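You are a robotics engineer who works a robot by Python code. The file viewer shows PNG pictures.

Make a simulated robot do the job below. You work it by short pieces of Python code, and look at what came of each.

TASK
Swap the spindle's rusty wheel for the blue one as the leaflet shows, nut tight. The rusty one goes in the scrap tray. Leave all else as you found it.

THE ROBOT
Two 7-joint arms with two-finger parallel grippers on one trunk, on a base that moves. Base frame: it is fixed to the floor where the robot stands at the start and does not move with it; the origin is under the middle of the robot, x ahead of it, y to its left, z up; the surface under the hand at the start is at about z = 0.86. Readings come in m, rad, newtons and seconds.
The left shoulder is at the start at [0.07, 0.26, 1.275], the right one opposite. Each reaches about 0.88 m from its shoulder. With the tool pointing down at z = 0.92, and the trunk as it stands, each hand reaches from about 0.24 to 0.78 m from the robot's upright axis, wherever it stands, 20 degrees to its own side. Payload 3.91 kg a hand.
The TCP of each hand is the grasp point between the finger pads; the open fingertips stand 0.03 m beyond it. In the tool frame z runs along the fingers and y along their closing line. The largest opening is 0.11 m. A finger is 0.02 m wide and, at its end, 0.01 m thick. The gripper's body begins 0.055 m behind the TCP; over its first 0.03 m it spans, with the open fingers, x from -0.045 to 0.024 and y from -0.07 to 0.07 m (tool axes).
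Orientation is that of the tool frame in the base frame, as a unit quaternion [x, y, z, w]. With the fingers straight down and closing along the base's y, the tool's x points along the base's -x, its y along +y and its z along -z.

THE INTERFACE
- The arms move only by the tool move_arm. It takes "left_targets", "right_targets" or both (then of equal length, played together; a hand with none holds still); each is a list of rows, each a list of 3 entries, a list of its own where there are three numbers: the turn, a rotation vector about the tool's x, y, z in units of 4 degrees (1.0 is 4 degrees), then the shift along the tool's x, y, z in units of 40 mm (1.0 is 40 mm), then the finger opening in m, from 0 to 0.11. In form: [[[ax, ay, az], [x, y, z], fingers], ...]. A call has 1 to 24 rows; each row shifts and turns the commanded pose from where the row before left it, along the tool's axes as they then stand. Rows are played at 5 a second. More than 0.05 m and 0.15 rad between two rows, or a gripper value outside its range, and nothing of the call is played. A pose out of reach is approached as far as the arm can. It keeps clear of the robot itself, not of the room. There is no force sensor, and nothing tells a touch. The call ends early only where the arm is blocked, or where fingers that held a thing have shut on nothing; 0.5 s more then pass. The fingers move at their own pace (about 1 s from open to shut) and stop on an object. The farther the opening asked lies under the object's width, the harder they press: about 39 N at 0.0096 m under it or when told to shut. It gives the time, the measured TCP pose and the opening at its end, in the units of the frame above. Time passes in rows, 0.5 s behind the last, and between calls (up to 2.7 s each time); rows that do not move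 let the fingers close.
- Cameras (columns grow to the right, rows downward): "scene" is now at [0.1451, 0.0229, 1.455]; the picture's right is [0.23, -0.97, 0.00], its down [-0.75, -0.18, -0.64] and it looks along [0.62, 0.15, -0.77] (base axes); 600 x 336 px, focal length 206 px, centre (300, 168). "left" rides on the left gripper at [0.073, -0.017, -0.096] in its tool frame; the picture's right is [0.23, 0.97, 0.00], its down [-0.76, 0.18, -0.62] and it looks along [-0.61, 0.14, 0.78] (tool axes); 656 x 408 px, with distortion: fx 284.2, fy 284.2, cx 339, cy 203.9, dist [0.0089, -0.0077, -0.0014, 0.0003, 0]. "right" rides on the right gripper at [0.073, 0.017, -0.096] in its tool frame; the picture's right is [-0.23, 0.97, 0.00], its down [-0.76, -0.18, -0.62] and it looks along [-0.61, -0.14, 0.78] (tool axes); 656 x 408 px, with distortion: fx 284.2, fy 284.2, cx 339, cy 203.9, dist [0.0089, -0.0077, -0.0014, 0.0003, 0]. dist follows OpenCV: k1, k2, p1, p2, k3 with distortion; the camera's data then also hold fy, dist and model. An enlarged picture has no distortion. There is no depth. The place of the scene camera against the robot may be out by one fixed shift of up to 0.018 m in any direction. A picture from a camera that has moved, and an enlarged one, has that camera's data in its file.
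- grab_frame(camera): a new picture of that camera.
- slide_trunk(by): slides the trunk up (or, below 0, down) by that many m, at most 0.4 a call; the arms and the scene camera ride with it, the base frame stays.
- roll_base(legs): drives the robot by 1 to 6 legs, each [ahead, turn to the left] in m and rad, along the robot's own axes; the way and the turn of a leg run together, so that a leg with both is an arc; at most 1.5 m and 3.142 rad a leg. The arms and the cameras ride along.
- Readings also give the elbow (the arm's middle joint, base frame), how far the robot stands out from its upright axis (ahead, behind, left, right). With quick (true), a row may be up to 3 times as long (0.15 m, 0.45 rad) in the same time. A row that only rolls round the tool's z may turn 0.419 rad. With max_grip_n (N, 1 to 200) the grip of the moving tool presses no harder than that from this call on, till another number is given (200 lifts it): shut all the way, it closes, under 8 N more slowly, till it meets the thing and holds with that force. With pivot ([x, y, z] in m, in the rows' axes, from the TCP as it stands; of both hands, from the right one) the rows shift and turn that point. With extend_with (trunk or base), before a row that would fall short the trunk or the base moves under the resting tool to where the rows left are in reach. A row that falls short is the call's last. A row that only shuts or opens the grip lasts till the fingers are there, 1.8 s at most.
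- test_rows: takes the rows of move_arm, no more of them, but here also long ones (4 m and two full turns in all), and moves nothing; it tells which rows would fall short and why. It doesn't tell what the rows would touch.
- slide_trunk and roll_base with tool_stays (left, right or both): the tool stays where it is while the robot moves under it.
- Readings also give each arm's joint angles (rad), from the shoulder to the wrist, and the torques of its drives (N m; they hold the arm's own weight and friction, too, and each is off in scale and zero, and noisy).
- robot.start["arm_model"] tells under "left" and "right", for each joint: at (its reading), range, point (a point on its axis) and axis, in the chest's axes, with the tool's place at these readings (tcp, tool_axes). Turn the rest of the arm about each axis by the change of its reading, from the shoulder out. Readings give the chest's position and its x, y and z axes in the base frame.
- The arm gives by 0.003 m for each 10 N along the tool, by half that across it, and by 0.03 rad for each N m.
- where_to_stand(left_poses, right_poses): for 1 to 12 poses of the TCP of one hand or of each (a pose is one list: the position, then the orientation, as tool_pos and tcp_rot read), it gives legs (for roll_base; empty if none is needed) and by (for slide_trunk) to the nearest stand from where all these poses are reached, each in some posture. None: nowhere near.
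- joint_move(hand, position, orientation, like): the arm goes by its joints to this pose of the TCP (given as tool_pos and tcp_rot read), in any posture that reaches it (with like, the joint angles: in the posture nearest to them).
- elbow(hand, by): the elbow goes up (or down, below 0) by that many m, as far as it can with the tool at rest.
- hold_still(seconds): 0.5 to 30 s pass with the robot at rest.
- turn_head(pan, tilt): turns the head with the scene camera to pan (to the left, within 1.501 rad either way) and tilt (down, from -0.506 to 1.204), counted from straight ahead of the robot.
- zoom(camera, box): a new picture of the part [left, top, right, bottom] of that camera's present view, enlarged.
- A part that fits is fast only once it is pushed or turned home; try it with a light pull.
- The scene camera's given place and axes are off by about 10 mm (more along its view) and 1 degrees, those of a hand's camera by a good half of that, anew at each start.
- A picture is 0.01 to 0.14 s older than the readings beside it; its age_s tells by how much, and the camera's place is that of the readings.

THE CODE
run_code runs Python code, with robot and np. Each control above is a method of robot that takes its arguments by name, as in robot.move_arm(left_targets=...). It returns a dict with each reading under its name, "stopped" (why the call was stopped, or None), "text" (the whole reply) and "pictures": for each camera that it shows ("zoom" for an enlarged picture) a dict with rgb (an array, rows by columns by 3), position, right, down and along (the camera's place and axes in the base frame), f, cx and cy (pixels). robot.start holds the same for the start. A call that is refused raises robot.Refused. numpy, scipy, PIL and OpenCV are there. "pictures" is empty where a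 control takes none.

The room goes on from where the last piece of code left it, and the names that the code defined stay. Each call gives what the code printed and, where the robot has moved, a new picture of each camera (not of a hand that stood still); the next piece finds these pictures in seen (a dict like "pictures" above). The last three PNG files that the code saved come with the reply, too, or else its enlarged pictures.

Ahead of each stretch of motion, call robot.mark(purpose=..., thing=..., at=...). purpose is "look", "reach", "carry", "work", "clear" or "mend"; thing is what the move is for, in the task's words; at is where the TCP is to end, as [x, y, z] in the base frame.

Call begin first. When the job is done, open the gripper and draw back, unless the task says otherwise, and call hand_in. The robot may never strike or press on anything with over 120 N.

Request:
begin()

```text
The code runs in /workdir/runs/start0.
time: 0.0
left_tool_pos: [0.3826, 0.474, 1.2316]
left_tcp_rot: [0.0, 1.0, 0.0, 0.0]
left_finger_gap: 0.1099
left_joint angles: [-0.157, 2.311, 0.255, 2.04, -1.22, 0.654, 2.32]
left_joint torques: [9.1, 14.94, 6.15, -5.01, -0.1, 0.25, 0.11]
left_elbow: [0.1388, 0.5332, 1.5286]
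right_tool_pos: [0.4896, 0.0302, 1.2264]
right_tcp_rot: [0.0, 1.0, -0.001, 0.0]
right_finger_gap: 0.1101
right_joint angles: [2.443, -0.166, -2.197, 1.525, -0.789, 0.888, -2.936]
right_joint torques: [18.66, 8.5, 5.18, -2.58, -0.14, 0.09, 0.19]
right_elbow: [0.3179, -0.1719, 1.5471]
trunk travel left (down, up): [-0.785, 0.155]
robot x, y, heading: [-0.0005, -0.0018, 0.001]
stands out: [0.539, 0.284, 0.618, 0.325]
chest position: [-0.0003, 0.0001, 1.2751]
chest axes: [[1.0, 0.0, -0.0001], [0.0, 1.0, -0.0002], [0.0001, 0.0002, 1.0]]
head pan, tilt: [0.232, 0.881]
at 0 s; pictures: scene, right, left
```

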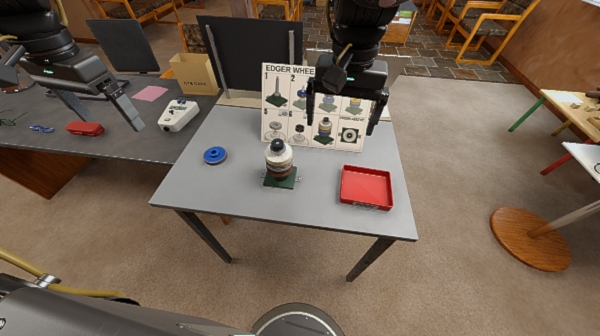

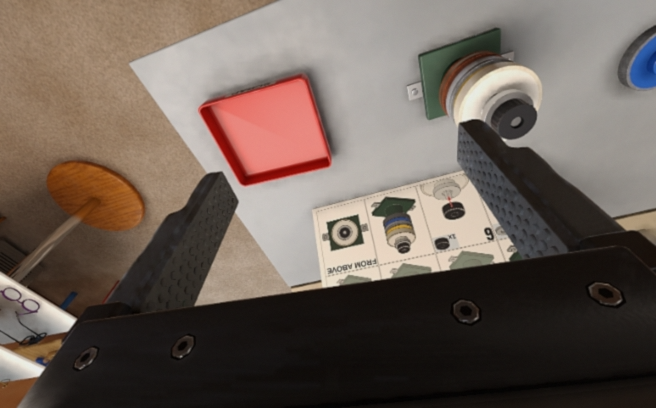

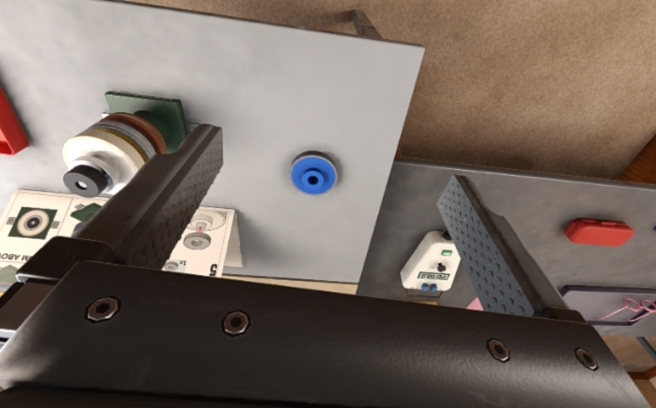

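```python
from PIL import Image
import cv2, json
def save(p,name):
    Image.fromarray(np.asarray(p['rgb']).astype(np.uint8)).save(name)
def Z(cam,box,name):
    r=robot.zoom(camera=cam,box=box); p=r['pictures']['zoom']; save(p,name); return p
z1=Z('scene',[255,55,375,155],'a.png')
z2=Z('scene',[245,130,315,195],'b.png')
z3=Z('right',[395,15,555,150],'c.png')
print({k:(v if k!='rgb' else v.shape) for k,v in z1.items()})
print(robot.start.keys()); print(robot.start['arm_model'])
```

```text
{'position': array([0.1451, 0.0229, 1.455 ]), 'right': array([ 2.305e-01, -9.731e-01,  2.000e-04]), 'down': array([-0.7513, -0.1781, -0.6355]), 'along': array([ 0.6184,  0.1463, -0.7721]), 'f': 691.2, 'cx': 249.6, 'cy': 379.7, 'age_s': 0.042, 'rgb': (336, 600, 3)}
dict_keys(['stopped', 'text', 'time', 'left_tool_pos', 'left_tcp_rot', 'left_finger_gap', 'left_joint angles', 'left_joint torques', 'left_elbow', 'right_tool_pos', 'right_tcp_rot', 'right_finger_gap', 'right_joint angles', 'right_joint torques', 'right_elbow', 'trunk travel left (down, up)', 'robot x, y, heading', 'stands out', 'chest position', 'chest axes', 'head pan, tilt', 'pictures', 'arm_model'])
{'left': {'at': [-0.15656, 2.31064, 0.25447, 2.04099, -1.22016, 0.65415, 2.31919], 'range': [[-1.15192, 2.96706], [-0.40143, 2.56563], [-2.56563, 2.56563], [0.03491, 2.51327], [-1.46608, 1.46608], [-2.00713, 2.00713], [-3.00197, 3.00197]], 'point': [[0.0698, 0.1875, 0.0001], [0.0698, 0.2598, 0.0001], [0.0817, 0.3437, 0.0758], [0.1401, 0.534, 0.2532], [0.3496, 0.4393, 0.2089], [0.3817, 0.4739, 0.1474], [0.3817, 0.4739, 0.0924]], 'axis': [[0.0, -1.0, -0.0002], [0.9878, 0.0, -0.1558], [-0.105, -0.7384, -0.6662], [0.1373, 0.6527, -0.7451], [-0.5399, -0.5814, -0.6088], [-0.7328, 0.6804, 0.0001], [-0.0002, -0.0003, 1.0]], 'slides':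 [False, False, False, False, False, False, False], 'tcp': [0.3817, 0.4739, -0.0426], 'tool_axes': [[-1.0, -0.0001, -0.0002], [-0.0001, 1.0, 0.0003], [0.0002, 0.0003, -1.0]]}, 'right': {'at': [2.44294, -0.16616, -2.19737, 1.52612, -0.78837, 0.88802, -2.93634], 'range': [[-1.15192, 2.96706], [-0.40143, 2.56563], [-2.56563, 2.56563], [0.03491, 2.51327], [-1.46608, 1.46608], [-2.00713, 2.00713], [-3.00197, 3.00197]], 'point': [[0.0698, -0.1881, 0.0], [0.0698, -0.2605, 0.0], [0.1418, -0.2417, 0.0858], [0.3211, -0.1732, 0.2709], [0.4309, 0.0178, 0.1917], [0.4898, 0.03, 0.1428], [0.4898, 0.03, 0.0878]], 'axis': [[0.0, -1.0, -0.0002], [0.7657, 0.0002, -0.6431], [0.6343, 0.1651, 0.7553], [-0.6827, 0.5781, 0.4469], [0.6175, 0.1293, 0.7759], [-0.2041, 0.9789, -0.0007], [0.0002, -0.0007, -1.0]], 'slides': [False, False, False, False, False, False, False], 'tcp': [0.4899, 0.0299, -0.0472], 'tool_axes': [[-1.0, -0.0003, -0.0002], [-0.0003, 1.0, -0.0007], [0.0002, -0.0007, -1.0]]}}
at 0 s; pictures: a.png, b.png, c.png
```

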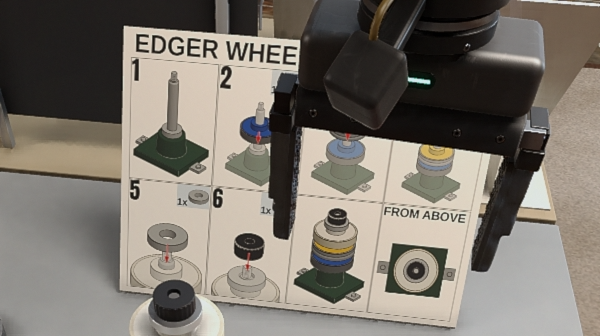

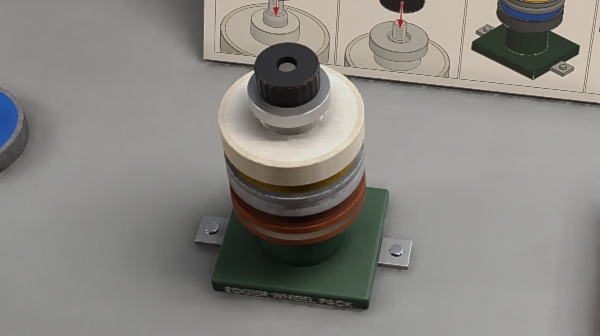

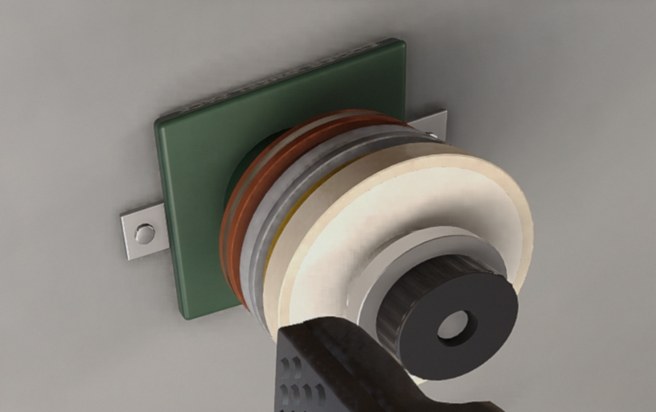

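```python
z1=Z('scene',[258,60,318,112],'a.png')
z2=Z('scene',[258,103,318,150],'b.png')
z3=Z('scene',[305,88,372,153],'c.png')
```

```text
at 0 s; pictures: a.png, b.png, c.png
```

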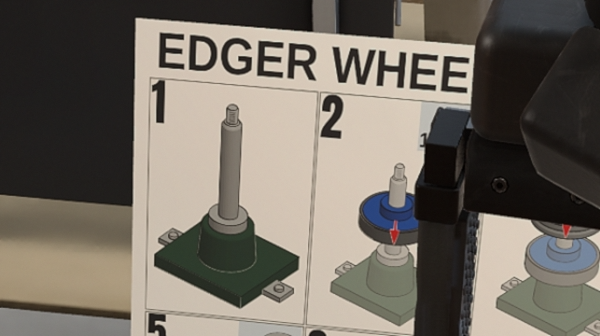

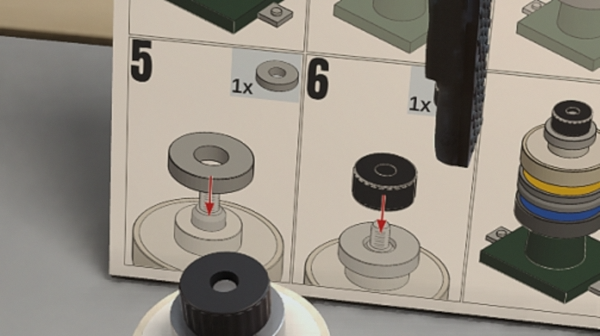

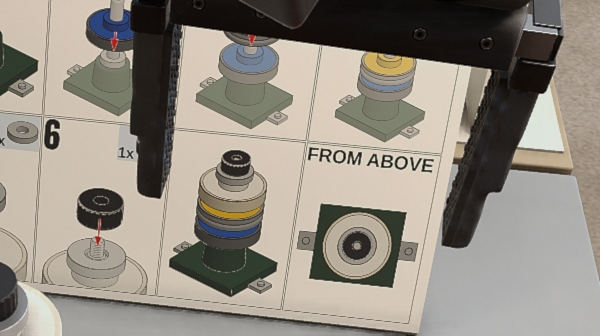

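```python
z1=Z('right',[305,165,525,295],'a.png')
z2=Z('left',[275,140,355,205],'b.png')
z3=Z('left',[50,80,210,210],'c.png')
```

```text
at 0 s; pictures: a.png, b.png, c.png
```

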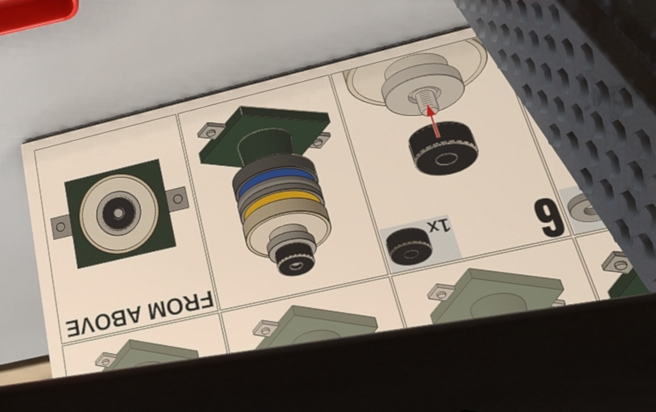

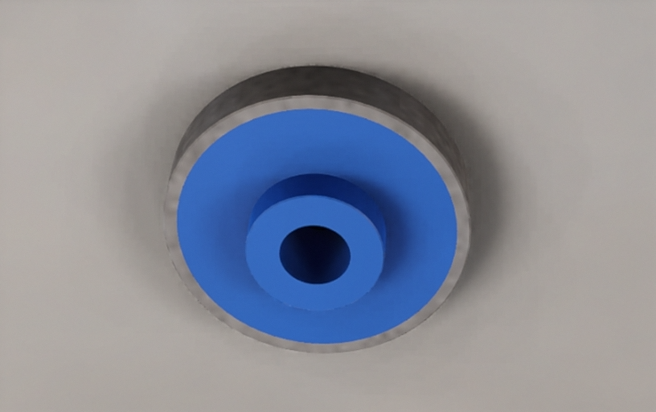

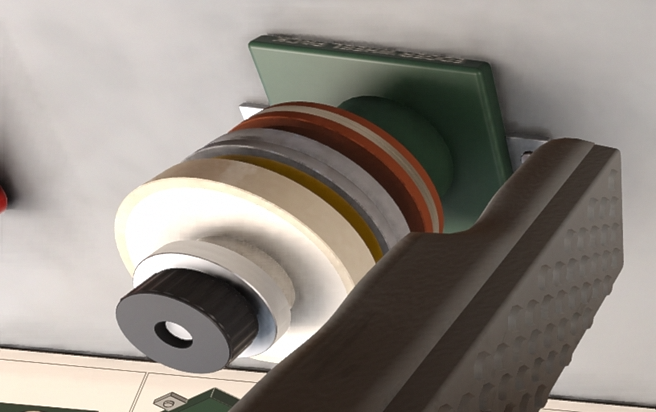

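```python
from scipy.spatial.transform import Rotation as R
def ray(p,u,v):
    f=p['f']; 
    if 'dist' in p and p['dist'] is not None:
        K=np.array([[f,0,p['cx']],[0,p.get('fy',f),p['cy']],[0,0,1]])
        x,y=cv2.undistortPoints(np.array([[[u,v]]],float),K,np.array(p['dist'],float))[0,0]
    else:
        x=(u-p['cx'])/f; y=(v-p['cy'])/f
    d=np.array(p['right'])*x+np.array(p['down'])*y+np.array(p['along'])
    return np.array(p['position']),d/np.linalg.norm(d)
def onz(p,u,v,z):
    o,d=ray(p,u,v); return o+d*(z-o[2])/d[2]
def proj(p,X):
    d=np.array(X)-np.array(p['position'])
    z=d@np.array(p['along'])
    return np.stack([p['cx']+p['f']*(d@np.array(p['right']))/z,p['cy']+p['f']*(d@np.array(p['down']))/z],-1)
def tri(rays):
    A=np.zeros((3,3));b=np.zeros(3)
    for o,d in rays:
        M=np.eye(3)-np.outer(d,d);A+=M;b+=M@o
    X=np.linalg.solve(A,b)
    return X,[np.linalg.norm(np.cross(X-o,d)) for o,d in rays]
np.set_printoptions(precision=4,suppress=True)
S0=Z('scene',[250,134,310,192],'a.png')
R0=Z('right',[420,45,560,145],'b.png')
L0=Z('left',[50,105,180,205],'c.png')
for p in (S0,R0,L0): print({k:(v if k!='rgb' else v.shape) for k,v in p.items()})
print({k:(v if k!='rgb' else v.shape) for k,v in robot.start['pictures']['left'].items()})
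```

```text
{'position': array([0.1451, 0.0229, 1.455 ]), 'right': array([ 0.2305, -0.9731,  0.0002]), 'down': array([-0.7513, -0.1781, -0.6355]), 'along': array([ 0.6184,  0.1463, -0.7721]), 'f': 1191.8, 'cx': 415.9, 'cy': 197.0, 'age_s': 0.042, 'rgb': (336, 600, 3)}
{'position': array([0.4178, 0.0474, 1.3209]), 'right': array([ 0.2269,  0.9739, -0.0016]), 'down': array([ 0.7621, -0.1765,  0.6229]), 'along': array([ 0.6065, -0.1425, -0.7822]), 'f': 1173.8, 'cx': -293.2, 'cy': 652.9, 'age_s': 0.036, 'rgb': (412, 656, 3)}
{'position': array([0.3104, 0.4566, 1.3268]), 'right': array([-0.2266,  0.974 , -0.0004]), 'down': array([0.7617, 0.1775, 0.6231]), 'along': array([ 0.6071,  0.141 , -0.7821]), 'f': 1170.8, 'cx': 1249.8, 'cy': 405.2, 'age_s': 0.024, 'rgb': (412, 656, 3)}
{'position': array([0.3104, 0.4566, 1.3268]), 'right': array([-0.2266,  0.974 , -0.0004]), 'down': array([0.7617, 0.1775, 0.6231]), 'along': array([ 0.6071,  0.141 , -0.7821]), 'f': 284.2, 'cx': 339.0, 'cy': 203.9, 'fy': 284.2, 'dist': array([ 0.0089, -0.0077, -0.0014,  0.0003,  0.    ]), 'model': 'radial', 'age_s': 0.024, 'rgb': (408, 656, 3)}
at 0 s; pictures: a.png, b.png, c.png
```

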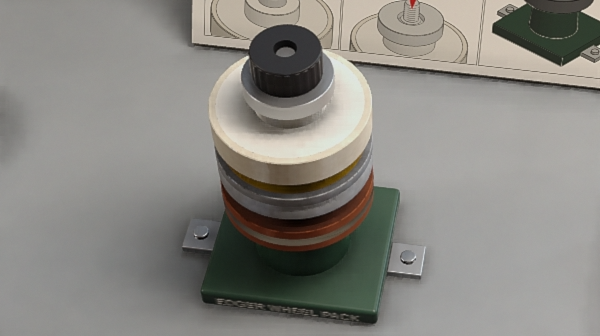

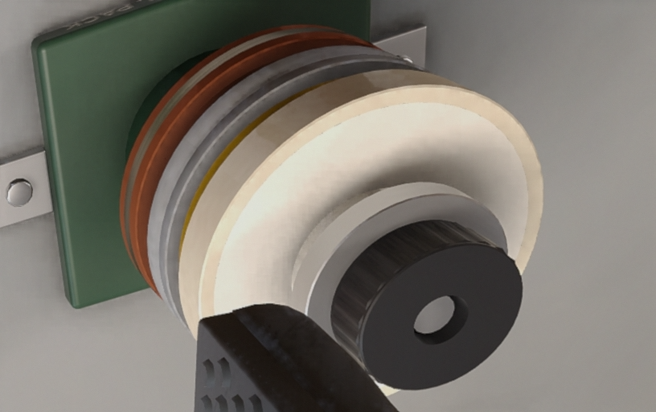

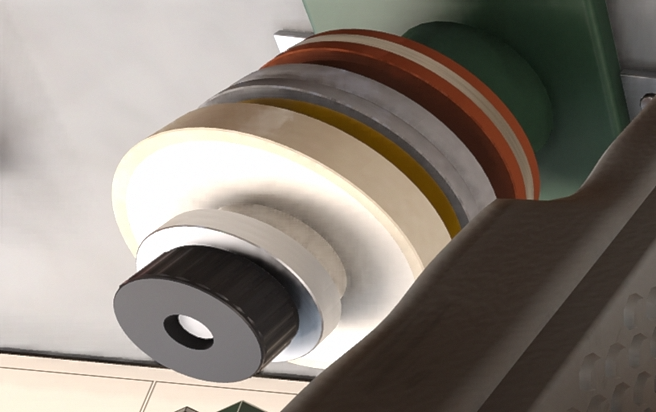

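```python
print('nut',tri([ray(S0,285.5,49),ray(R0,441,319.5),ray(L0,189,332)]))
print('nut RL',tri([ray(R0,441,319.5),ray(L0,189,332)]))
print('nut SR',tri([ray(S0,285.5,49),ray(R0,441,319.5)]))
print('nut SL',tri([ray(S0,285.5,49),ray(L0,189,332)]))
print('bolt right',tri([ray(S0,408,255.5),ray(R0,19,193)]))
print('bolt left',tri([ray(S0,201,231),ray(R0,405,61),ray(L0,648,104)]))
P=robot.start['pictures']
SB=Z('scene',[190,135,242,175],'a.png')
LB=Z('left',[275,140,355,205],'b.png')
ST=Z('scene',[325,155,425,245],'c.png')
# table corners
print('tc near-left',tri([ray(P['scene'],149,203),ray(P['left'],424,47)]))
print('tc near-right',tri([ray(P['scene'],418,238),ray(P['right'],130,63)]))
```

```text
nut (array([0.5721, 0.195 , 1.0369]), [np.float64(0.009889953939161193), np.float64(0.00491480561372119), np.float64(0.006185317508636867)])
nut RL (array([0.5727, 0.1973, 1.0436]), [np.float64(0.0011780375891581234), np.float64(0.0011780375891582246)])
nut SR (array([0.5802, 0.2016, 1.0211]), [np.float64(0.0065848859112059245), np.float64(0.006584885911205833)])
nut SL (array([0.5739, 0.1922, 1.0329]), [np.float64(0.007636494824784585), np.float64(0.007636494824784289)])
bolt right (array([0.5913, 0.1343, 0.8372]), [np.float64(0.0006041998418400761), np.float64(0.0006041998418399389)])
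bolt left (array([0.5634, 0.261 , 0.8685]), [np.float64(0.005324980797300985), np.float64(0.0031244532799357847), np.float64(0.0032636115267729066)])
tc near-left (array([0.3648, 0.5981, 0.8462]), [np.float64(0.0027609889196141203), np.float64(0.0027609889196141047)])
tc near-right (array([ 0.4416, -0.2626,  0.8719]), [np.float64(0.006675433677285135), np.float64(0.0066754336772852745)])
at 0 s; pictures: a.png, b.png, c.png
```

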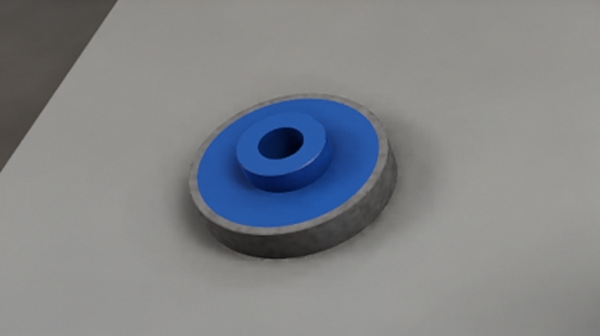

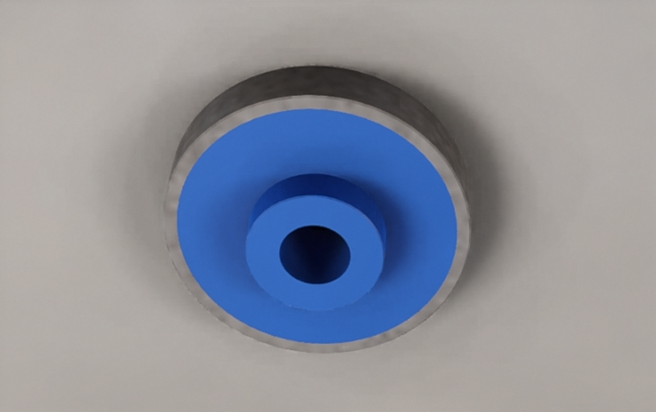

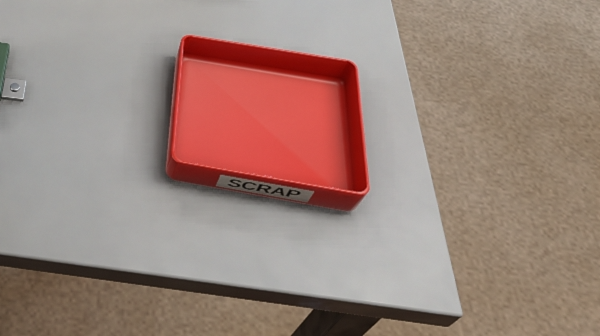

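```python
from scipy import ndimage as ndi
from scipy.optimize import least_squares, minimize
def circ(c,z,r,th): return np.stack([c[0]+r*np.cos(th),c[1]+r*np.sin(th),np.full_like(th,z)],-1)
def grads(p,s=1.0):
    im=np.asarray(p['rgb']).astype(float)
    return [ndi.gaussian_filter(im,(s,s,0),order=(0,1,0)),ndi.gaussian_filter(im,(s,s,0),order=(1,0,0))]
def samp(G,uv):
    return np.stack([ndi.map_coordinates(G[...,k],[uv[...,1],uv[...,0]],order=1,mode='constant') for k in range(G.shape[2])],-1)
def score(p,G,c,z,r,th):
    uv=proj(p,circ(c,z,r,th)); t=proj(p,circ(c,z,r,th+1e-3))-uv; t/=np.linalg.norm(t,axis=1)[:,None]
    g=samp(G[0],uv)*t[:,1:2]-samp(G[1],uv)*t[:,0:1]
    return np.mean(np.sqrt(np.minimum(np.linalg.norm(g,axis=1),15)))
def overlay(p,circles,name,k=2,pts=[]):
    im=cv2.resize(np.asarray(p['rgb']).astype(np.uint8),None,fx=k,fy=k,interpolation=cv2.INTER_CUBIC).copy()
    th=np.linspace(0,2*np.pi,120)
    for c,z,r in circles:
        uv=(proj(p,circ(c,z,r,th))+0.5)*k-0.5
        for q in uv: cv2.circle(im,(int(round(q[0])),int(round(q[1]))),1,(0,255,0),-1)
    for X in pts:
        q=(proj(p,X)+0.5)*k-0.5; cv2.drawMarker(im,(int(round(q[0])),int(round(q[1]))),(255,0,255),cv2.MARKER_CROSS,12,1)
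    Image.fromarray(im).save(name)
c0=np.array([0.5727,0.1973])
zs=np.arange(0.85,1.06,0.0005); rs=np.arange(0.003,0.052,0.0005)
maps=[]
for p in (R0,L0):
    G=grads(p); a=np.arctan2(p['position'][1]-c0[1],p['position'][0]-c0[0]); th=a+np.linspace(-1.5,1.5,40)
    maps.append(np.array([[score(p,G,c0,z,r,th) for r in rs] for z in zs]))
for M in maps:
    mx=(M==ndi.maximum_filter(M,5))&(M>2.0)
    print([(round(zs[i],4),round(rs[j],4),round(M[i,j],2)) for i,j in zip(*np.nonzero(mx)) if M[i,j]>2.4])
im=np.hstack([np.clip(M[::-1]/3.8*255,0,255) for M in maps]).astype(np.uint8)
Image.fromarray(cv2.resize(im,None,fx=2,fy=2)).save('a.png')
```

```text
.float64(0.9525), np.float64(0.032), np.float64(2.45)), (np.float64(0.953), np.float64(0.037), np.float64(2.72)), (np.float64(0.9545), np.float64(0.033), np.float64(2.43)), (np.float64(0.955), np.float64(0.041), np.float64(2.7)), (np.float64(0.9565), np.float64(0.0415), np.float64(2.74)), (np.float64(0.9575), np.float64(0.0345), np.float64(2.45)), (np.float64(0.959), np.float64(0.04), np.float64(2.84)), (np.float64(0.9625), np.float64(0.044), np.float64(3.09)), (np.float64(0.963), np.float64(0.037), np.float64(2.62)), (np.float64(0.963), np.float64(0.042), np.float64(3.03)), (np.float64(0.964), np.float64(0.0445), np.float64(3.14)), (np.float64(0.9645), np.float64(0.0425), np.float64(3.13)), (np.float64(0.9655), np.float64(0.0385), np.float64(2.67)), (np.float64(0.9675), np.float64(0.044), np.float64(3.38)), (np.float64(0.969), np.float64(0.0445), np.float64(3.44)), (np.float64(0.971), np.float64(0.041), np.float64(3.09)), (np.float64(0.9715), np.float64(0.0445), np.float64(3.21)), (np.float64(0.9725), np.float64(0.0415), np.float64(3.11)), (np.float64(0.976), np.float64(0.0465), np.float64(2.62)), (np.float64(0.977), np.float64(0.0435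), np.float64(3.1)), (np.float64(0.9785), np.float64(0.044), np.float64(3.08)), (np.float64(0.982), np.float64(0.0445), np.float64(3.44)), (np.float64(0.9885), np.float64(0.003), np.float64(2.62)), (np.float64(0.9935), np.float64(0.0415), np.float64(2.74)), (np.float64(0.996), np.float64(0.0205), np.float64(2.46)), (np.float64(0.9975), np.float64(0.021), np.float64(2.46)), (np.float64(0.9995), np.float64(0.003), np.float64(2.82)), (np.float64(0.9995), np.float64(0.0445), np.float64(3.44)), (np.float64(1.0005), np.float64(0.0405), np.float64(2.9)), (np.float64(1.002), np.float64(0.0205), np.float64(2.58)), (np.float64(1.002), np.float64(0.023), np.float64(2.4)), (np.float64(1.0075), np.float64(0.048), np.float64(2.47)), (np.float64(1.0085), np.float64(0.009), np.float64(2.41)), (np.float64(1.014), np.float64(0.0195), np.float64(2.51)), (np.float64(1.014), np.float64(0.025), np.float64(2.78)), (np.float64(1.016), np.float64(0.014), np.float64(2.59)), (np.float64(1.017), np.float64(0.0215), np.float64(2.56)), (np.float64(1.023), np.float64(0.025), np.float64(2.97)), (np.float64(1.0245), np.float64(0.019), np.float64(3.83)), (np.float64(1.0365), np.float64(0.003), np.float64(3.08)), (np.float64(1.04), np.float64(0.0055), np.float64(3.71)), (np.float64(1.043), np.float64(0.0195), np.float64(2.81))]
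[(np.float64(0.8735), np.float64(0.003), np.float64(2.99)), (np.float64(0.8775), np.float64(0.006), np.float64(2.61)), (np.float64(0.88), np.float64(0.003), np.float64(3.01)), (np.float64(0.88), np.float64(0.008), np.float64(2.62)), (np.float64(0.883), np.float64(0.0105), np.float64(2.57)), (np.float64(0.8865), np.float64(0.003), np.float64(3.05)), (np.float64(0.8865), np.float64(0.0085), np.float64(2.67)), (np.float64(0.888), np.float64(0.0145), np.float64(2.53)), (np.float64(0.891), np.float64(0.017), np.float64(2.52)), (np.float64(0.8945), np.float64(0.003), np.float64(2.72)), (np.float64(0.8955), np.float64(0.0205), np.float64(2.47)), (np.float64(0.898), np.float64(0.018), np.float64(2.41)), (np.float64(0.8985), np.float64(0.023), np.float64(2.49)), (np.float64(0.9015), np.float64(0.0255), np.float64(2.53)), (np.float64(0.9045), np.float64(0.028), np.float64(2.58)), (np.float64(0.9065), np.float64(0.0295), np.float64(2.6)), (np.float64(0.9075), np.float64(0.003), np.float64(3.2)), (np.float64(0.909), np.float64(0.0315), np.float64(2.62)), (np.float64(0.9125), np.float64(0.0345), np.float64(2.74)), (np.float64(0.917), np.float64(0.038), np.float64(2.96)), (np.float64(0.919), np.float64(0.0395), np.float64(3.04)), (np.float64(0.9235), np.float64(0.043), np.float64(3.29)), (np.float64(0.9255), np.float64(0.0355), np.float64(2.54)), (np.float64(0.926), np.float64(0.0445), np.float64(3.34)), (np.float64(0.9275), np.float64(0.0455), np.float64(3.3)), (np.float64(0.928), np.float64(0.003), np.float64(2.83)), (np.float64(0.9295), np.float64(0.0435), np.float64(3.22)), (np.float64(0.9305), np.float64(0.005), np.float64(2.81)), (np.float64(0.933), np.float64(0.003), np.float64(2.73)), (np.float64(0.933), np.float64(0.0455), np.float64(3.3)), (np.float64(0.935), np.float64(0.043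), np.float64(2.94)), (np.float64(0.936), np.float64(0.01), np.float64(2.64)), (np.float64(0.9375), np.float64(0.049), np.float64(2.84)), (np.float64(0.9385), np.float64(0.0455), np.float64(3.25)), (np.float64(0.941), np.float64(0.003), np.float64(3.19)), (np.float64(0.9425), np.float64(0.0335), np.float64(2.57)), (np.float64(0.943), np.float64(0.0125), np.float64(2.4)), (np.float64(0.945), np.float64(0.0185), np.float64(2.56)), (np.float64(0.945), np.float64(0.045), np.float64(2.96)), (np.float64(0.9465), np.float64(0.046), np.float64(2.81)), (np.float64(0.9465), np.float64(0.0515), np.float64(2.5)), (np.float64(0.947), np.float64(0.0375), np.float64(2.69)), (np.float64(0.948), np.float64(0.021), np.float64(2.57)), (np.float64(0.9495), np.float64(0.0395), np.float64(2.73)), (np.float64(0.9515), np.float64(0.0415), np.float64(2.81)), (np.float64(0.9525), np.float64(0.025), np.float64(2.59)), (np.float64(0.9545), np.float64(0.027), np.float64(2.59)), (np.float64(0.9575), np.float64(0.0455), np.float64(3.02)), (np.float64(0.9585), np.float64(0.0305), np.float64(2.84)), (np.float64(0.961), np.float64(0.003), np.float64(3.46)), (np.float64(0.961), np.float64(0.033), np.float64(2.93)), (np.float64(0.963), np.float64(0.031), np.float64(2.71)), (np.float64(0.9665), np.float64(0.0085), np.float64(2.73)), (np.float64(0.9665), np.float64(0.0345), np.float64(2.8)), (np.float64(0.967), np.float64(0.0385), np.float64(2.63)), (np.float64(0.968), np.float64(0.0355), np.float64(2.77)), (np.float64(0.971), np.float64(0.0385), np.float64(2.71)), (np.float64(0.9715), np.float64(0.0425), np.float64(2.88)), (np.float64(0.972), np.float64(0.014), np.float64(2.43)), (np.float64(0.974), np.float64(0.041), np.float64(2.78)), (np.float64(0.9745), np.float64(0.0345), np.float64(2.6)), (np.float64(0.9745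), np.float64(0.0445), np.float64(2.92)), (np.float64(0.977), np.float64(0.004), np.float64(2.68)), (np.float64(0.979), np.float64(0.045), np.float64(2.58)), (np.float64(0.982), np.float64(0.0095), np.float64(2.77)), (np.float64(0.9855), np.float64(0.0445), np.float64(2.96)), (np.float64(0.9875), np.float64(0.015), np.float64(2.88)), (np.float64(0.9875), np.float64(0.0455), np.float64(2.95)), (np.float64(0.988), np.float64(0.003), np.float64(2.71)), (np.float64(0.9905), np.float64(0.0325), np.float64(2.74)), (np.float64(0.992), np.float64(0.0195), np.float64(2.68)), (np.float64(0.9935), np.float64(0.0355), np.float64(2.74)), (np.float64(0.9975), np.float64(0.0205), np.float64(2.74)), (np.float64(0.9975), np.float64(0.0395), np.float64(2.66)), (np.float64(1.0015), np.float64(0.0175), np.float64(2.73)), (np.float64(1.0035), np.float64(0.0405), np.float64(2.43)), (np.float64(1.0035), np.float64(0.045), np.float64(3.08)), (np.float64(1.004), np.float64(0.02), np.float64(3.2)), (np.float64(1.009), np.float64(0.003), np.float64(3.56)), (np.float64(1.0155), np.float64(0.0115), np.float64(3.24)), (np.float64(1.0165), np.float64(0.025), np.float64(2.98)), (np.float64(1.02), np.float64(0.016), np.float64(3.6)), (np.float64(1.026), np.float64(0.025), np.float64(3.54)), (np.float64(1.027), np.float64(0.019), np.float64(3.12)), (np.float64(1.0305), np.float64(0.003), np.float64(3.16)), (np.float64(1.0365), np.float64(0.0095), np.float64(2.45)), (np.float64(1.039), np.float64(0.0125), np.float64(2.48)), (np.float64(1.0415), np.float64(0.003), np.float64(3.59)), (np.float64(1.0435), np.float64(0.0055), np.float64(3.65)), (np.float64(1.045), np.float64(0.003), np.float64(2.95)), (np.float64(1.045), np.float64(0.019), np.float64(3.49)), (np.float64(1.047), np.float64(0.006), np.float64(2.68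)), (np.float64(1.051), np.float64(0.003), np.float64(2.42)), (np.float64(1.06), np.float64(0.003), np.float64(2.89))]
at 0 s; pictures: a.png
```

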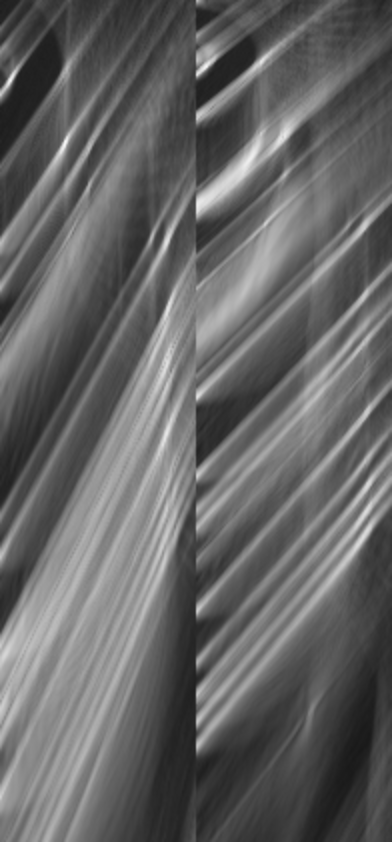

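```python
print('blue hub',tri([ray(SB,281,143),ray(LB,315,255)]), onz(LB,315,255,0.89))
for n,(u,v) in dict(leafBL=(262,141),leafBR=(364,152)).items(): print(n,onz(P['scene'],u,v,0.86))
print('leafBR by right',onz(P['right'],312,209,0.86),'leafBL by left',onz(P['left'],237,208,0.86),onz(P['left'],242,267,0.86))
print('tray',[onz(P['right'],u,v,0.895) for u,v in [(199,106),(305,73),(332,166),(243,186)]])
print('tray s',[onz(P['scene'],u,v,0.895) for u,v in [(342,165),(390,171),(393,208),(339,199)]])
print('table',onz(P['left'],424,47,0.86),onz(P['left'],359,282,0.86),onz(P['right'],130,63,0.86),onz(P['right'],289,286,0.86))
o,d=ray(P['scene'],262,63); print([o+d*(x-o[0])/d[0] for x in (0.74,0.78,0.82)])
CMD={h:[np.array(robot.start[h+'_tool_pos'],float),R.from_quat(robot.start[h+'_tcp_rot'])] for h in ('left','right')}
GAP={'left':0.11,'right':0.11}
def rows_of(h,poses):
    p,r=CMD[h]; rows=[]
    for q,s,g in poses:
        rows.append([list(map(float,(r.inv()*s).as_rotvec()/np.radians(4))),list(map(float,r.inv().apply(np.array(q)-p)/0.04)),float(g)])
        p,r=np.array(q,float),s
    return rows
DOWN=R.from_quat([0,1,0,0])
def yawR(a): return R.from_euler('z',a)*DOWN
rp=R.from_euler('x',np.radians(40))*DOWN
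t=robot.test_rows(right_targets=rows_of('right',[([0.46,-0.25,1.17],rp,0.11)])); print(t['text']); print(t.keys())
p0=CMD['left'][0]; p1=np.array([0.573,0.197,1.11])
t=robot.test_rows(left_targets=rows_of('left',[(p0+(p1-p0)*min(1,k/10),yawR(-0.45*k),0.08) for k in range(1,15)])); print(t['text'])
```

```text
blue hub (array([0.611 , 0.4769, 0.8784]), [np.float64(0.0025437271373859576), np.float64(0.0025437271373861692)]) [0.6062 0.4761 0.89  ]
leafBL [0.7278 0.3248 0.86  ]
leafBR [ 0.7615 -0.0945  0.86  ]
leafBR by right [ 0.7757 -0.095   0.86  ] leafBL by left [0.7329 0.3323 0.86  ] [0.9296 0.3464 0.86  ]
tray [array([ 0.5178, -0.1925,  0.895 ]), array([ 0.5094, -0.0235,  0.895 ]), array([ 0.6636, -0.023 ,  0.895 ]), array([ 0.668 , -0.1914,  0.895 ])]
tray s [array([ 0.6417, -0.0137,  0.895 ]), array([ 0.6528, -0.1793,  0.895 ]), array([ 0.5056, -0.1824,  0.895 ]), array([ 0.4993, -0.0191,  0.895 ])]
table [0.3607 0.5951 0.86  ] [0.9222 0.654  0.86  ] [ 0.445  -0.2786  0.86  ] [ 1.0203 -0.232   0.86  ]
[array([0.74  , 0.2815, 1.1773]), array([0.78  , 0.2989, 1.1587]), array([0.82  , 0.3163, 1.14  ])]
right hand would fall short: row 1 (row 1: joint 3, 7 at its end (1 is at the shoulder); short by 0.109 m and 0.262 rad; another posture of the arm reaches the last pose; with extend_with the robot looks for a place from which the rows are in reach)
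dict_keys(['stopped', 'text', 'right hand would fall short', 'pictures'])
left hand would fall short: row 8, 9, 10, 11, 12, 13, 14 (row 8: joint 1, 2, 5 at its end (1 is at the shoulder); short by 0.008 m and 0.087 rad; another posture of the arm reaches the last pose; with extend_with the robot looks for a place from which the rows are in reach)
at 0 s; pictures: scene
```

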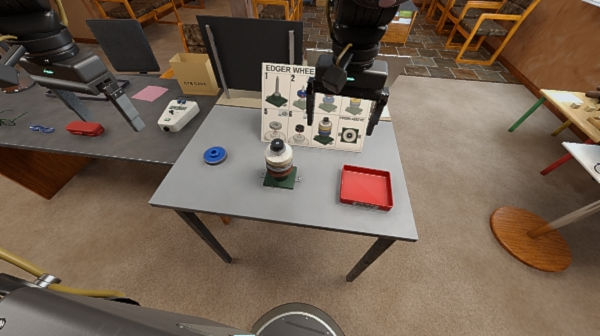

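```python
AM=robot.start['arm_model']
CH=np.array(robot.start['chest position'])
def rotm(a,t):
    K=np.array([[0,-a[2],a[1]],[a[2],0,-a[0]],[-a[1],a[0],0]]); return np.eye(3)+np.sin(t)*K+(1-np.cos(t))*K@K
AMn={h:dict(at=np.array(AM[h]['at']),rg=np.array(AM[h]['range']),pt=np.array(AM[h]['point']),ax=np.array(AM[h]['axis'])/np.linalg.norm(AM[h]['axis'],axis=1)[:,None],tcp=np.array(AM[h]['tcp']),ta=R.from_matrix(np.array(AM[h]['tool_axes']).T).as_matrix()) for h in AM if h in('left','right')}
def fk(h,q,ch=None):
    m=AMn[h]; ch=CH if ch is None else ch; A=np.eye(3); b=np.array(ch,float); pts=[];axs=[]
    for i in range(7):
        pts.append(A@m['pt'][i]+b); axs.append(A@m['ax'][i])
        Q=rotm(m['ax'][i],q[i]-m['at'][i]); b=b+A@(m['pt'][i]-Q@m['pt'][i]); A=A@Q
    return A@m['tcp']+b,A@m['ta'],np.array(pts),np.array(axs)
def ik(h,p,r,q0,ch=None,w=0.0,it=60):
    m=AMn[h]; q=np.array(q0,float); Rm=r.as_matrix(); mid=m['rg'].mean(1); half=(m['rg'][:,1]-m['rg'][:,0])/2
    for _ in range(it):
        t,A,pts,axs=fk(h,q,ch)
        e=np.r_[p-t,0.3*R.from_matrix(Rm@A.T).as_rotvec()]
        J=np.vstack([np.cross(axs,t-pts).T,0.3*axs.T])
        Jp=J.T@np.linalg.inv(J@J.T+1e-4*np.eye(6)); dq=Jp@e
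        if w: dq+=(np.eye(7)-Jp@J)@(-w*((q-mid)/half)**5)
        n=np.abs(dq).max()
        if n>0.3: dq*=0.3/n
        q=np.clip(q+dq,m['rg'][:,0],m['rg'][:,1])
        if n<1e-4: break
    return q,np.linalg.norm(e)
def sols(h,p,r,ch=None,n=40,w=0.2):
    m=AMn[h]; rng=np.random.default_rng(0); out=[]
    for _ in range(n):
        q,e=ik(h,np.array(p),r,rng.uniform(m['rg'][:,0],m['rg'][:,1]),ch,w,120)
        if e<2e-3 and all(np.abs(q-o).max()>0.25 for o in out): out.append(q)
    return out
def tilt(az,th): return R.from_euler('z',az)*R.from_euler('y',-th)*yawR(np.pi)
print(tilt(0,0.6).as_matrix())
for dz in (0,0.15):
    ch=CH+[0,0,dz]; print('dz',dz)
    for nm,h,p,r in [('nut','left',[0.573,0.197,1.057],yawR(-np.pi)),('nutR','right',[0.573,0.197,1.057],yawR(-np.pi)),('wheel top','left',[0.56,0.197,1.1],tilt(0,0.61)),('blue','left',[0.595,0.476,0.9],tilt(0,0.61)),('tray','left',[0.58,-0.09,0.91],tilt(-0.5,0.61))]:
        print(nm)
        for q in sols(h,p,r,ch,25): print('   ',np.round(q,2),'elbow',np.round(fk(h,q,ch)[2][3],2))
```

```text
[[ 0.8253 -0.      0.5646]
 [-0.     -1.     -0.    ]
 [ 0.5646 -0.     -0.8253]]
dz 0
nut
    [ 1.92  0.36 -2.06  1.57 -1.21  0.33 -0.39] elbow [0.42 0.37 1.39]
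nutR
wheel top
    [ 2.    0.49 -2.    2.12 -1.2  -0.4   0.02] elbow [0.39 0.41 1.41]
blue
    [ 1.44 -0.09  1.9   1.53  1.12 -0.72  0.17] elbow [0.44 0.25 1.21]
    [ 0.71  1.04 -0.8   1.57 -0.88 -0.53 -1.51] elbow [0.22 0.57 1.13]
    [ 0.6  -0.04  0.63  1.58  0.83 -1.53  1.68] elbow [0.3  0.26 0.98]
    [ 0.98  1.11 -1.26  1.59 -0.73 -0.45 -1.37] elbow [0.24 0.59 1.17]
tray
    [ 1.09 -0.   -1.31  1.36 -1.05 -0.9  -1.18] elbow [0.41 0.23 1.11]
    [ 0.88 -0.04 -0.99  1.36 -1.06 -1.11 -1.5 ] elbow [0.37 0.22 1.05]
dz 0.15
nut
    [ 1.56  0.36 -1.96  1.41 -1.19  0.05 -0.51] elbow [0.43 0.37 1.41]
nutR
wheel top
    [ 1.53  0.53 -1.88  1.98 -1.17 -0.76 -0.19] elbow [0.41 0.42 1.4 ]
    [ 0.56  0.36 -0.9   1.98  1.13 -1.77  2.96] elbow [0.28 0.37 1.13]
    [ 0.31 -0.14  0.09  2.   -0.72 -1.73 -2.55] elbow [0.21 0.21 1.08]
blue
    [ 0.61  0.87 -1.02  1.21 -0.44 -0.38 -1.77] elbow [0.23 0.53 1.22]
    [ 0.69 -0.15  1.22  1.23  0.28 -1.1   1.67] elbow [0.32 0.23 1.14]
    [ 0.76  0.91 -1.32  1.22 -0.36 -0.33 -1.61] elbow [0.25 0.54 1.24]
    [ 0.91 -0.15  1.55  1.19  0.56 -0.97  1.11] elbow [0.37 0.23 1.19]
    [ 0.8  -0.16  1.38  1.21  0.45 -1.04  1.37] elbow [0.35 0.23 1.17]
tray
    [ 0.86 -0.04 -1.46  1.03 -0.46 -0.76 -1.69] elbow [0.36 0.21 1.18]
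at 0 s; pictures: none, as the robot has not moved
```

```python
CAMT={'left':(np.array([0.073,-0.017,-0.096]),np.array([[0.2266,0.974,0],[-0.762,0.177,-0.623],[-0.607,0.141,0.782]])),
      'right':(np.array([0.073,0.017,-0.096]),np.array([[-0.2266,0.974,0],[-0.762,-0.177,-0.623],[-0.607,-0.141,0.782]]))}
def pix(h,t,A,X):
    c,M=CAMT[h]; d=M@(A.T@(np.array(X)-t)-c); return np.array([339+284.2*d[0]/max(d[2],1e-3),203.9+284.2*d[1]/max(d[2],1e-3)])
q0=AMn['right']['at']; rg=AMn['right']['rg']
def cost(q):
    t,A,pts,axs=fk('right',q); c=np.sum((q-q0)**2)*0.02+np.sum((t-CMD['right'][0])**2)
    for X in ([0.573,0.197,0.92],[0.573,0.197,1.1]):
        u,v=pix('right',t,A,X)
        c+=1e-3*(max(0,u-600)**2+max(0,100-u)**2+max(0,15-v)**2+max(0,v-110)**2)
    for w in (t+A@[0,0.07,0.03],t+A@[0,-0.07,0.03],t+A@[0.1,0,-0.1],pts[5]):
        c+=300*max(0,w[1]+0.2)**2+300*max(0,1.13-w[2])**2
    return c
rng=np.random.default_rng(1)
for k in range(6):
    r=minimize(cost,np.clip(q0+rng.normal(0,0.6,7),rg[:,0]+0.1,rg[:,1]-0.1),bounds=[(a+0.06,b-0.06) for a,b in rg],method='L-BFGS-B')
    t,A,pts,_=fk('right',r.x); print(round(r.fun,3),np.round(r.x,2),t,'z',A[:,2],'x',A[:,0],'elb',pts[3],pix('right',t,A,[0.573,0.197,1.03]))
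```

```text
0.111 [ 2.27  0.79 -2.28  1.57 -0.72  1.29 -2.94] [ 0.5047 -0.2667  1.2475] z [-0.32    0.7084 -0.6291] x [-0.7287  0.2403  0.6412] elb [ 0.3006 -0.5113  1.4419] [495.6712  48.1779]
0.111 [ 2.28  0.77 -2.3   1.57 -0.73  1.31 -2.94] [ 0.5004 -0.2671  1.2476] z [-0.3399  0.6953 -0.6333] x [-0.717   0.2442  0.6529] elb [ 0.3011 -0.508   1.446 ] [506.2005  48.8947]
0.111 [ 2.28  0.77 -2.3   1.57 -0.73  1.31 -2.94] [ 0.5004 -0.2671  1.2476] z [-0.3399  0.6953 -0.6333] x [-0.717   0.2442  0.6529] elb [ 0.3011 -0.508   1.446 ] [506.1935  48.8957]
0.111 [ 2.26  0.79 -2.25  1.57 -0.77  1.29 -2.94] [ 0.5012 -0.2665  1.2488] z [-0.3316  0.7082 -0.6233] x [-0.7087  0.2491  0.66  ] elb [ 0.3013 -0.5121  1.4396] [499.6532  49.0046]
0.111 [ 2.28  0.77 -2.3   1.57 -0.73  1.31 -2.94] [ 0.5004 -0.2671  1.2476] z [-0.3399  0.6953 -0.6333] x [-0.7169  0.2442  0.653 ] elb [ 0.3011 -0.508   1.446 ] [506.1986  48.897 ]
0.112 [ 2.18  0.81 -2.19  1.52 -0.72  1.3  -2.89] [ 0.5169 -0.2643  1.2428] z [-0.3111  0.7581 -0.5731] x [-0.6866  0.2376  0.6871] elb [ 0.3089 -0.517   1.42  ] [473.9239  49.8792]
at 0 s; pictures: none, as the robot has not moved
```

```python
qR=np.array([2.25,0.79,-2.25,1.56,-0.73,1.29,-2.90]); tR,AR,_,_=fk('right',qR)
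for s in np.linspace(0,1,5): print(fk('right',q0+(qR-q0)*s)[0])
qa,e=ik('left',np.array([0.573,0.197,1.13]),yawR(-np.pi-2.35),[1.92,0.36,-2.06,1.57,-1.21,0.33,-2.7]); print(qa,e)
qb,e=ik('left',np.array([0.573,0.197,1.057]),yawR(-np.pi-2.35),qa); print(qb,e)
ql=AMn['left']['at']
for s in np.linspace(0,1,11):
    t,A,pts,_=fk('left',ql+(qa-ql)*s); print(round(s,1),t,A[:,2],'cam',t+A@[0.1,0,-0.1],'elb',pts[3])
```

```text
[0.4896 0.03   1.2279]
[ 0.5095 -0.0371  1.2508]
[ 0.5201 -0.1108  1.2611]
[ 0.5195 -0.1877  1.26  ]
[ 0.5063 -0.2644  1.2489]
[ 2.0548  0.3501 -2.0399  1.5427 -1.2931  0.4604 -2.7713] 7.627803282987642e-07
[ 1.9263  0.3592 -2.0653  1.5668 -1.2072  0.3335 -2.735 ] 5.364244565851813e-07
0.0 [0.3814 0.474  1.2325] [ 0.0002  0.0003 -1.    ] cam [0.2814 0.474  1.3325] elb [0.1398 0.5341 1.5283]
0.1 [0.3603 0.5205 1.2061] [ 0.0881 -0.1655 -0.9823] cam [0.257  0.5671 1.2908] elb [0.0877 0.5833 1.4733]
0.2 [0.3535 0.5351 1.1589] [ 0.1527 -0.3371 -0.929 ] cam [0.2646 0.6276 1.2184] elb [0.0639 0.6178 1.4019]
0.3 [0.367  0.5167 1.1065] [ 0.1748 -0.4974 -0.8498] cam [0.3149 0.6442 1.1389] elb [0.0726 0.636  1.3276]
0.4 [0.3971 0.47   1.0637] [ 0.1426 -0.6262 -0.7665] cam [0.4009 0.6104 1.0801] elb [0.1116 0.6371 1.2647]
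0.5 [0.4341 0.4045 1.0389] [ 0.0599 -0.7033 -0.7083] cam [0.4973 0.5289 1.0619] elb [0.1732 0.6217 1.2249]
0.6 [0.4685 0.3328 1.0325] [-0.0499 -0.7116 -0.7008] cam [0.5715 0.4138 1.0856] elb [0.2454 0.5911 1.2153]
0.7 [0.4957 0.2678 1.0398] [-0.1473 -0.6405 -0.7537] cam [0.5995 0.2901 1.1333] elb [0.3149 0.5472 1.2376]
0.8 [0.5184 0.2205 1.0564] [-0.1882 -0.4891 -0.8517] cam [0.5805 0.1874 1.1791] elb [0.3692 0.4928 1.2874]
0.9 [0.5429 0.1969 1.0836] [-0.1403 -0.2682 -0.9531] cam [0.5378 0.13   1.2081] elb [0.3988 0.4307 1.3562]
1.0 [0.573 0.197 1.13 ] [ 0. -0. -1.] cam [0.5027 0.1259 1.23  ] elb [0.3991 0.3637 1.4326]
at 0 s; pictures: none, as the robot has not moved
```

```python
LOG=[]
def show(r,h='left'):
    global LAST; LAST=r; LOG.append({k:v for k,v in r.items() if k!='pictures'})
    p=np.array(r[h+'_tool_pos']); q=R.from_quat(r[h+'_tcp_rot'])
    print('t',r['time'],'stop',r['stopped'],'pos',p,'err mm',np.round((p-CMD[h][0])*1e3,1),'rot err',np.round((q*CMD[h][1].inv()).as_rotvec(),4),'gap',r[h+'_finger_gap'])
    print('   q',r[h+'_joint angles'],'tau',r[h+'_joint torques'],'chest',r['chest position'])
rR=R.from_matrix(AR)
robot.mark(purpose='clear',thing='spindle and leaflet',at=list(map(float,tR)))
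r=robot.joint_move(hand='right',position=list(map(float,tR)),orientation=list(map(float,rR.as_quat())),like=list(map(float,qR)))
CMD['right']=[tR,rR]; show(r,'right'); print(r['text'])
Z('scene',[255,55,380,155],'a.png');Z('scene',[286,68,346,116],'b.png');z=Z('scene',[318,72,378,120],'c.png')
```

```text
t 2.5 stop None pos [ 0.5071 -0.2633  1.248 ] err mm [ 0.8  1.1 -0.9] rot err [0.0003 0.0003 0.0025] gap 0.1101
   q [2.253, 0.789, -2.257, 1.562, -0.721, 1.293, -2.897] tau [20.48, -5.8, 8.77, -0.71, 0.53, 0.61, 0.13] chest [-0.0001, 0.0004, 1.2751]
time: 2.5
left_tool_pos: [0.3819, 0.4753, 1.2313]
left_tcp_rot: [0.0, 1.0, 0.0, 0.0]
left_finger_gap: 0.1099
left_joint angles: [-0.157, 2.311, 0.253, 2.04, -1.22, 0.654, 2.318]
left_joint torques: [9.17, 15.9, 5.84, -5.23, -0.08, 0.34, 0.06]
left_elbow: [0.1388, 0.5332, 1.5286]
right_tool_pos: [0.5071, -0.2633, 1.248]
right_tcp_rot: [0.258, 0.862, 0.331, -0.286]
right_finger_gap: 0.1101
right_joint angles: [2.253, 0.789, -2.257, 1.562, -0.721, 1.293, -2.897]
right_joint torques: [20.48, -5.8, 8.77, -0.71, 0.53, 0.61, 0.13]
right_elbow: [0.3015, -0.5106, 1.4393]
trunk travel left (down, up): [-0.785, 0.155]
robot x, y, heading: [-0.0005, -0.0018, 0.001]
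stands out: [0.629, 0.284, 0.619, 0.594]
chest position: [-0.0001, 0.0004, 1.2751]
chest axes: [[1.0, 0.0, -0.0003], [0.0, 1.0, -0.0005], [0.0003, 0.0005, 1.0]]
head pan, tilt: [0.232, 0.881]
at 3 s; pictures: scene, right, a.png, b.png, c.png
```

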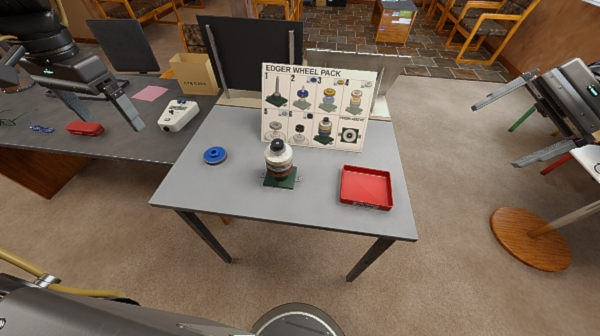

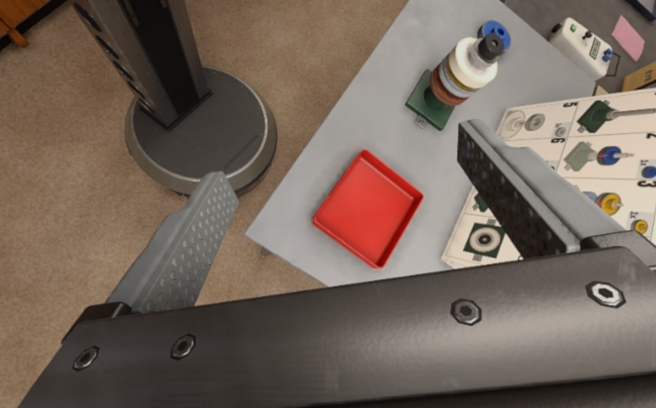

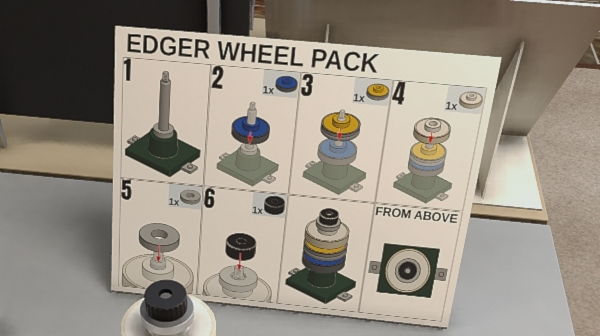

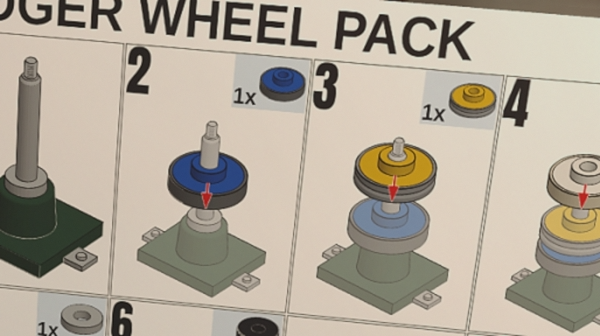

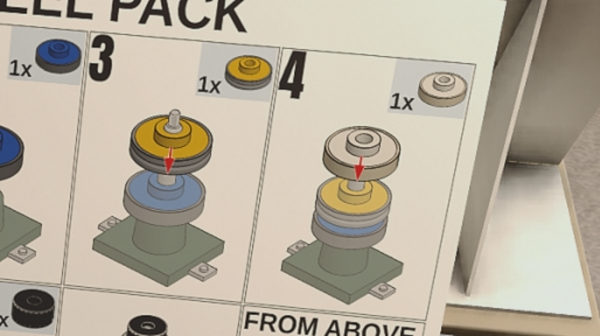

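```python
R1=Z('right',[410,25,540,135],'a.png')
R1n=Z('right',[430,20,539,88],'b.png')
R1full=seen['right']
rn0=yawR(-np.pi-2.35); ph=np.array([0.573,0.197,1.17])
qa,e=ik('left',ph,rn0,qa); print(qa,e)
robot.mark(purpose='reach',thing='nut',at=[0.573,0.197,1.058])
r=robot.joint_move(hand='left',position=list(map(float,ph)),orientation=list(map(float,rn0.as_quat())),like=list(map(float,qa)))
CMD['left']=[ph,rn0]; show(r)
```

```text
[ 2.1238  0.3341 -2.0364  1.5037 -1.3426  0.5358 -2.8127] 1.9886800061345922e-07
t 8.8 stop None pos [0.5729 0.1956 1.1702] err mm [-0.1 -1.4  0.2] rot err [-0.0003 -0.0045  0.0032] gap 0.1099
   q [2.149, 0.328, -2.082, 1.522, -1.292, 0.555, -2.787] tau [20.79, 1.01, 6.15, -4.0, -0.06, 0.19, 0.04] chest [0.0015, -0.0015, 1.2751]
at 9 s; pictures: scene, left, a.png, b.png
```

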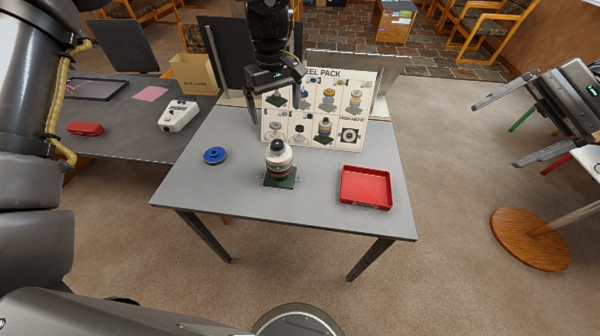

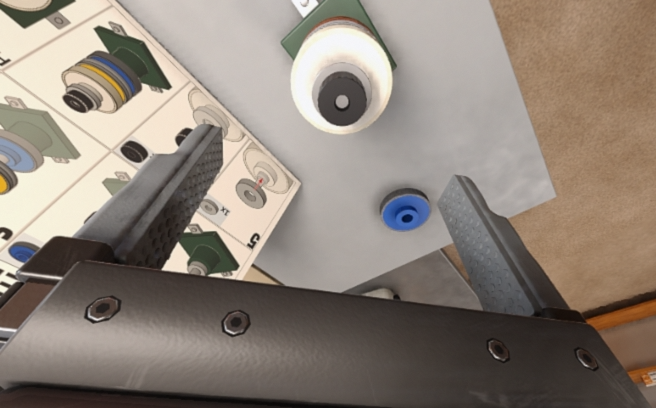

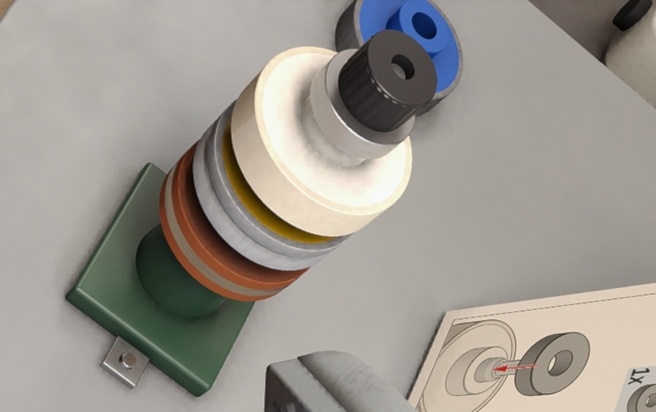

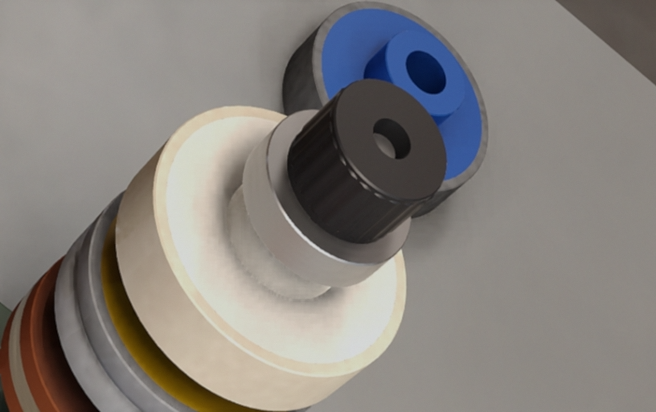

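```python
L1full=seen['left']; S1full=seen['scene']
L1=Z('left',[275,45,405,140],'a.png')
L1b=Z('left',[350,175,460,243],'b.png')
L1c=Z('left',[260,0,400,80],'c.png')
print(L1['position'],L1['right'],L1['down'],L1['along'], LAST['left_tcp_rot'],LAST['robot x, y, heading'],LAST['chest axes'])
```

```text
[0.5344 0.1318 1.2659] [-0.8528  0.5221 -0.0034] [0.4059 0.6671 0.6247] [ 0.3284  0.5314 -0.7809] [-0.387, 0.922, -0.001, 0.002] [-0.0005, -0.0018, 0.001] [[1.0, 0.0, -0.0001], [0.0, 1.0, 0.0004], [0.0001, -0.0004, 1.0]]
at 9 s; pictures: a.png, b.png, c.png
```

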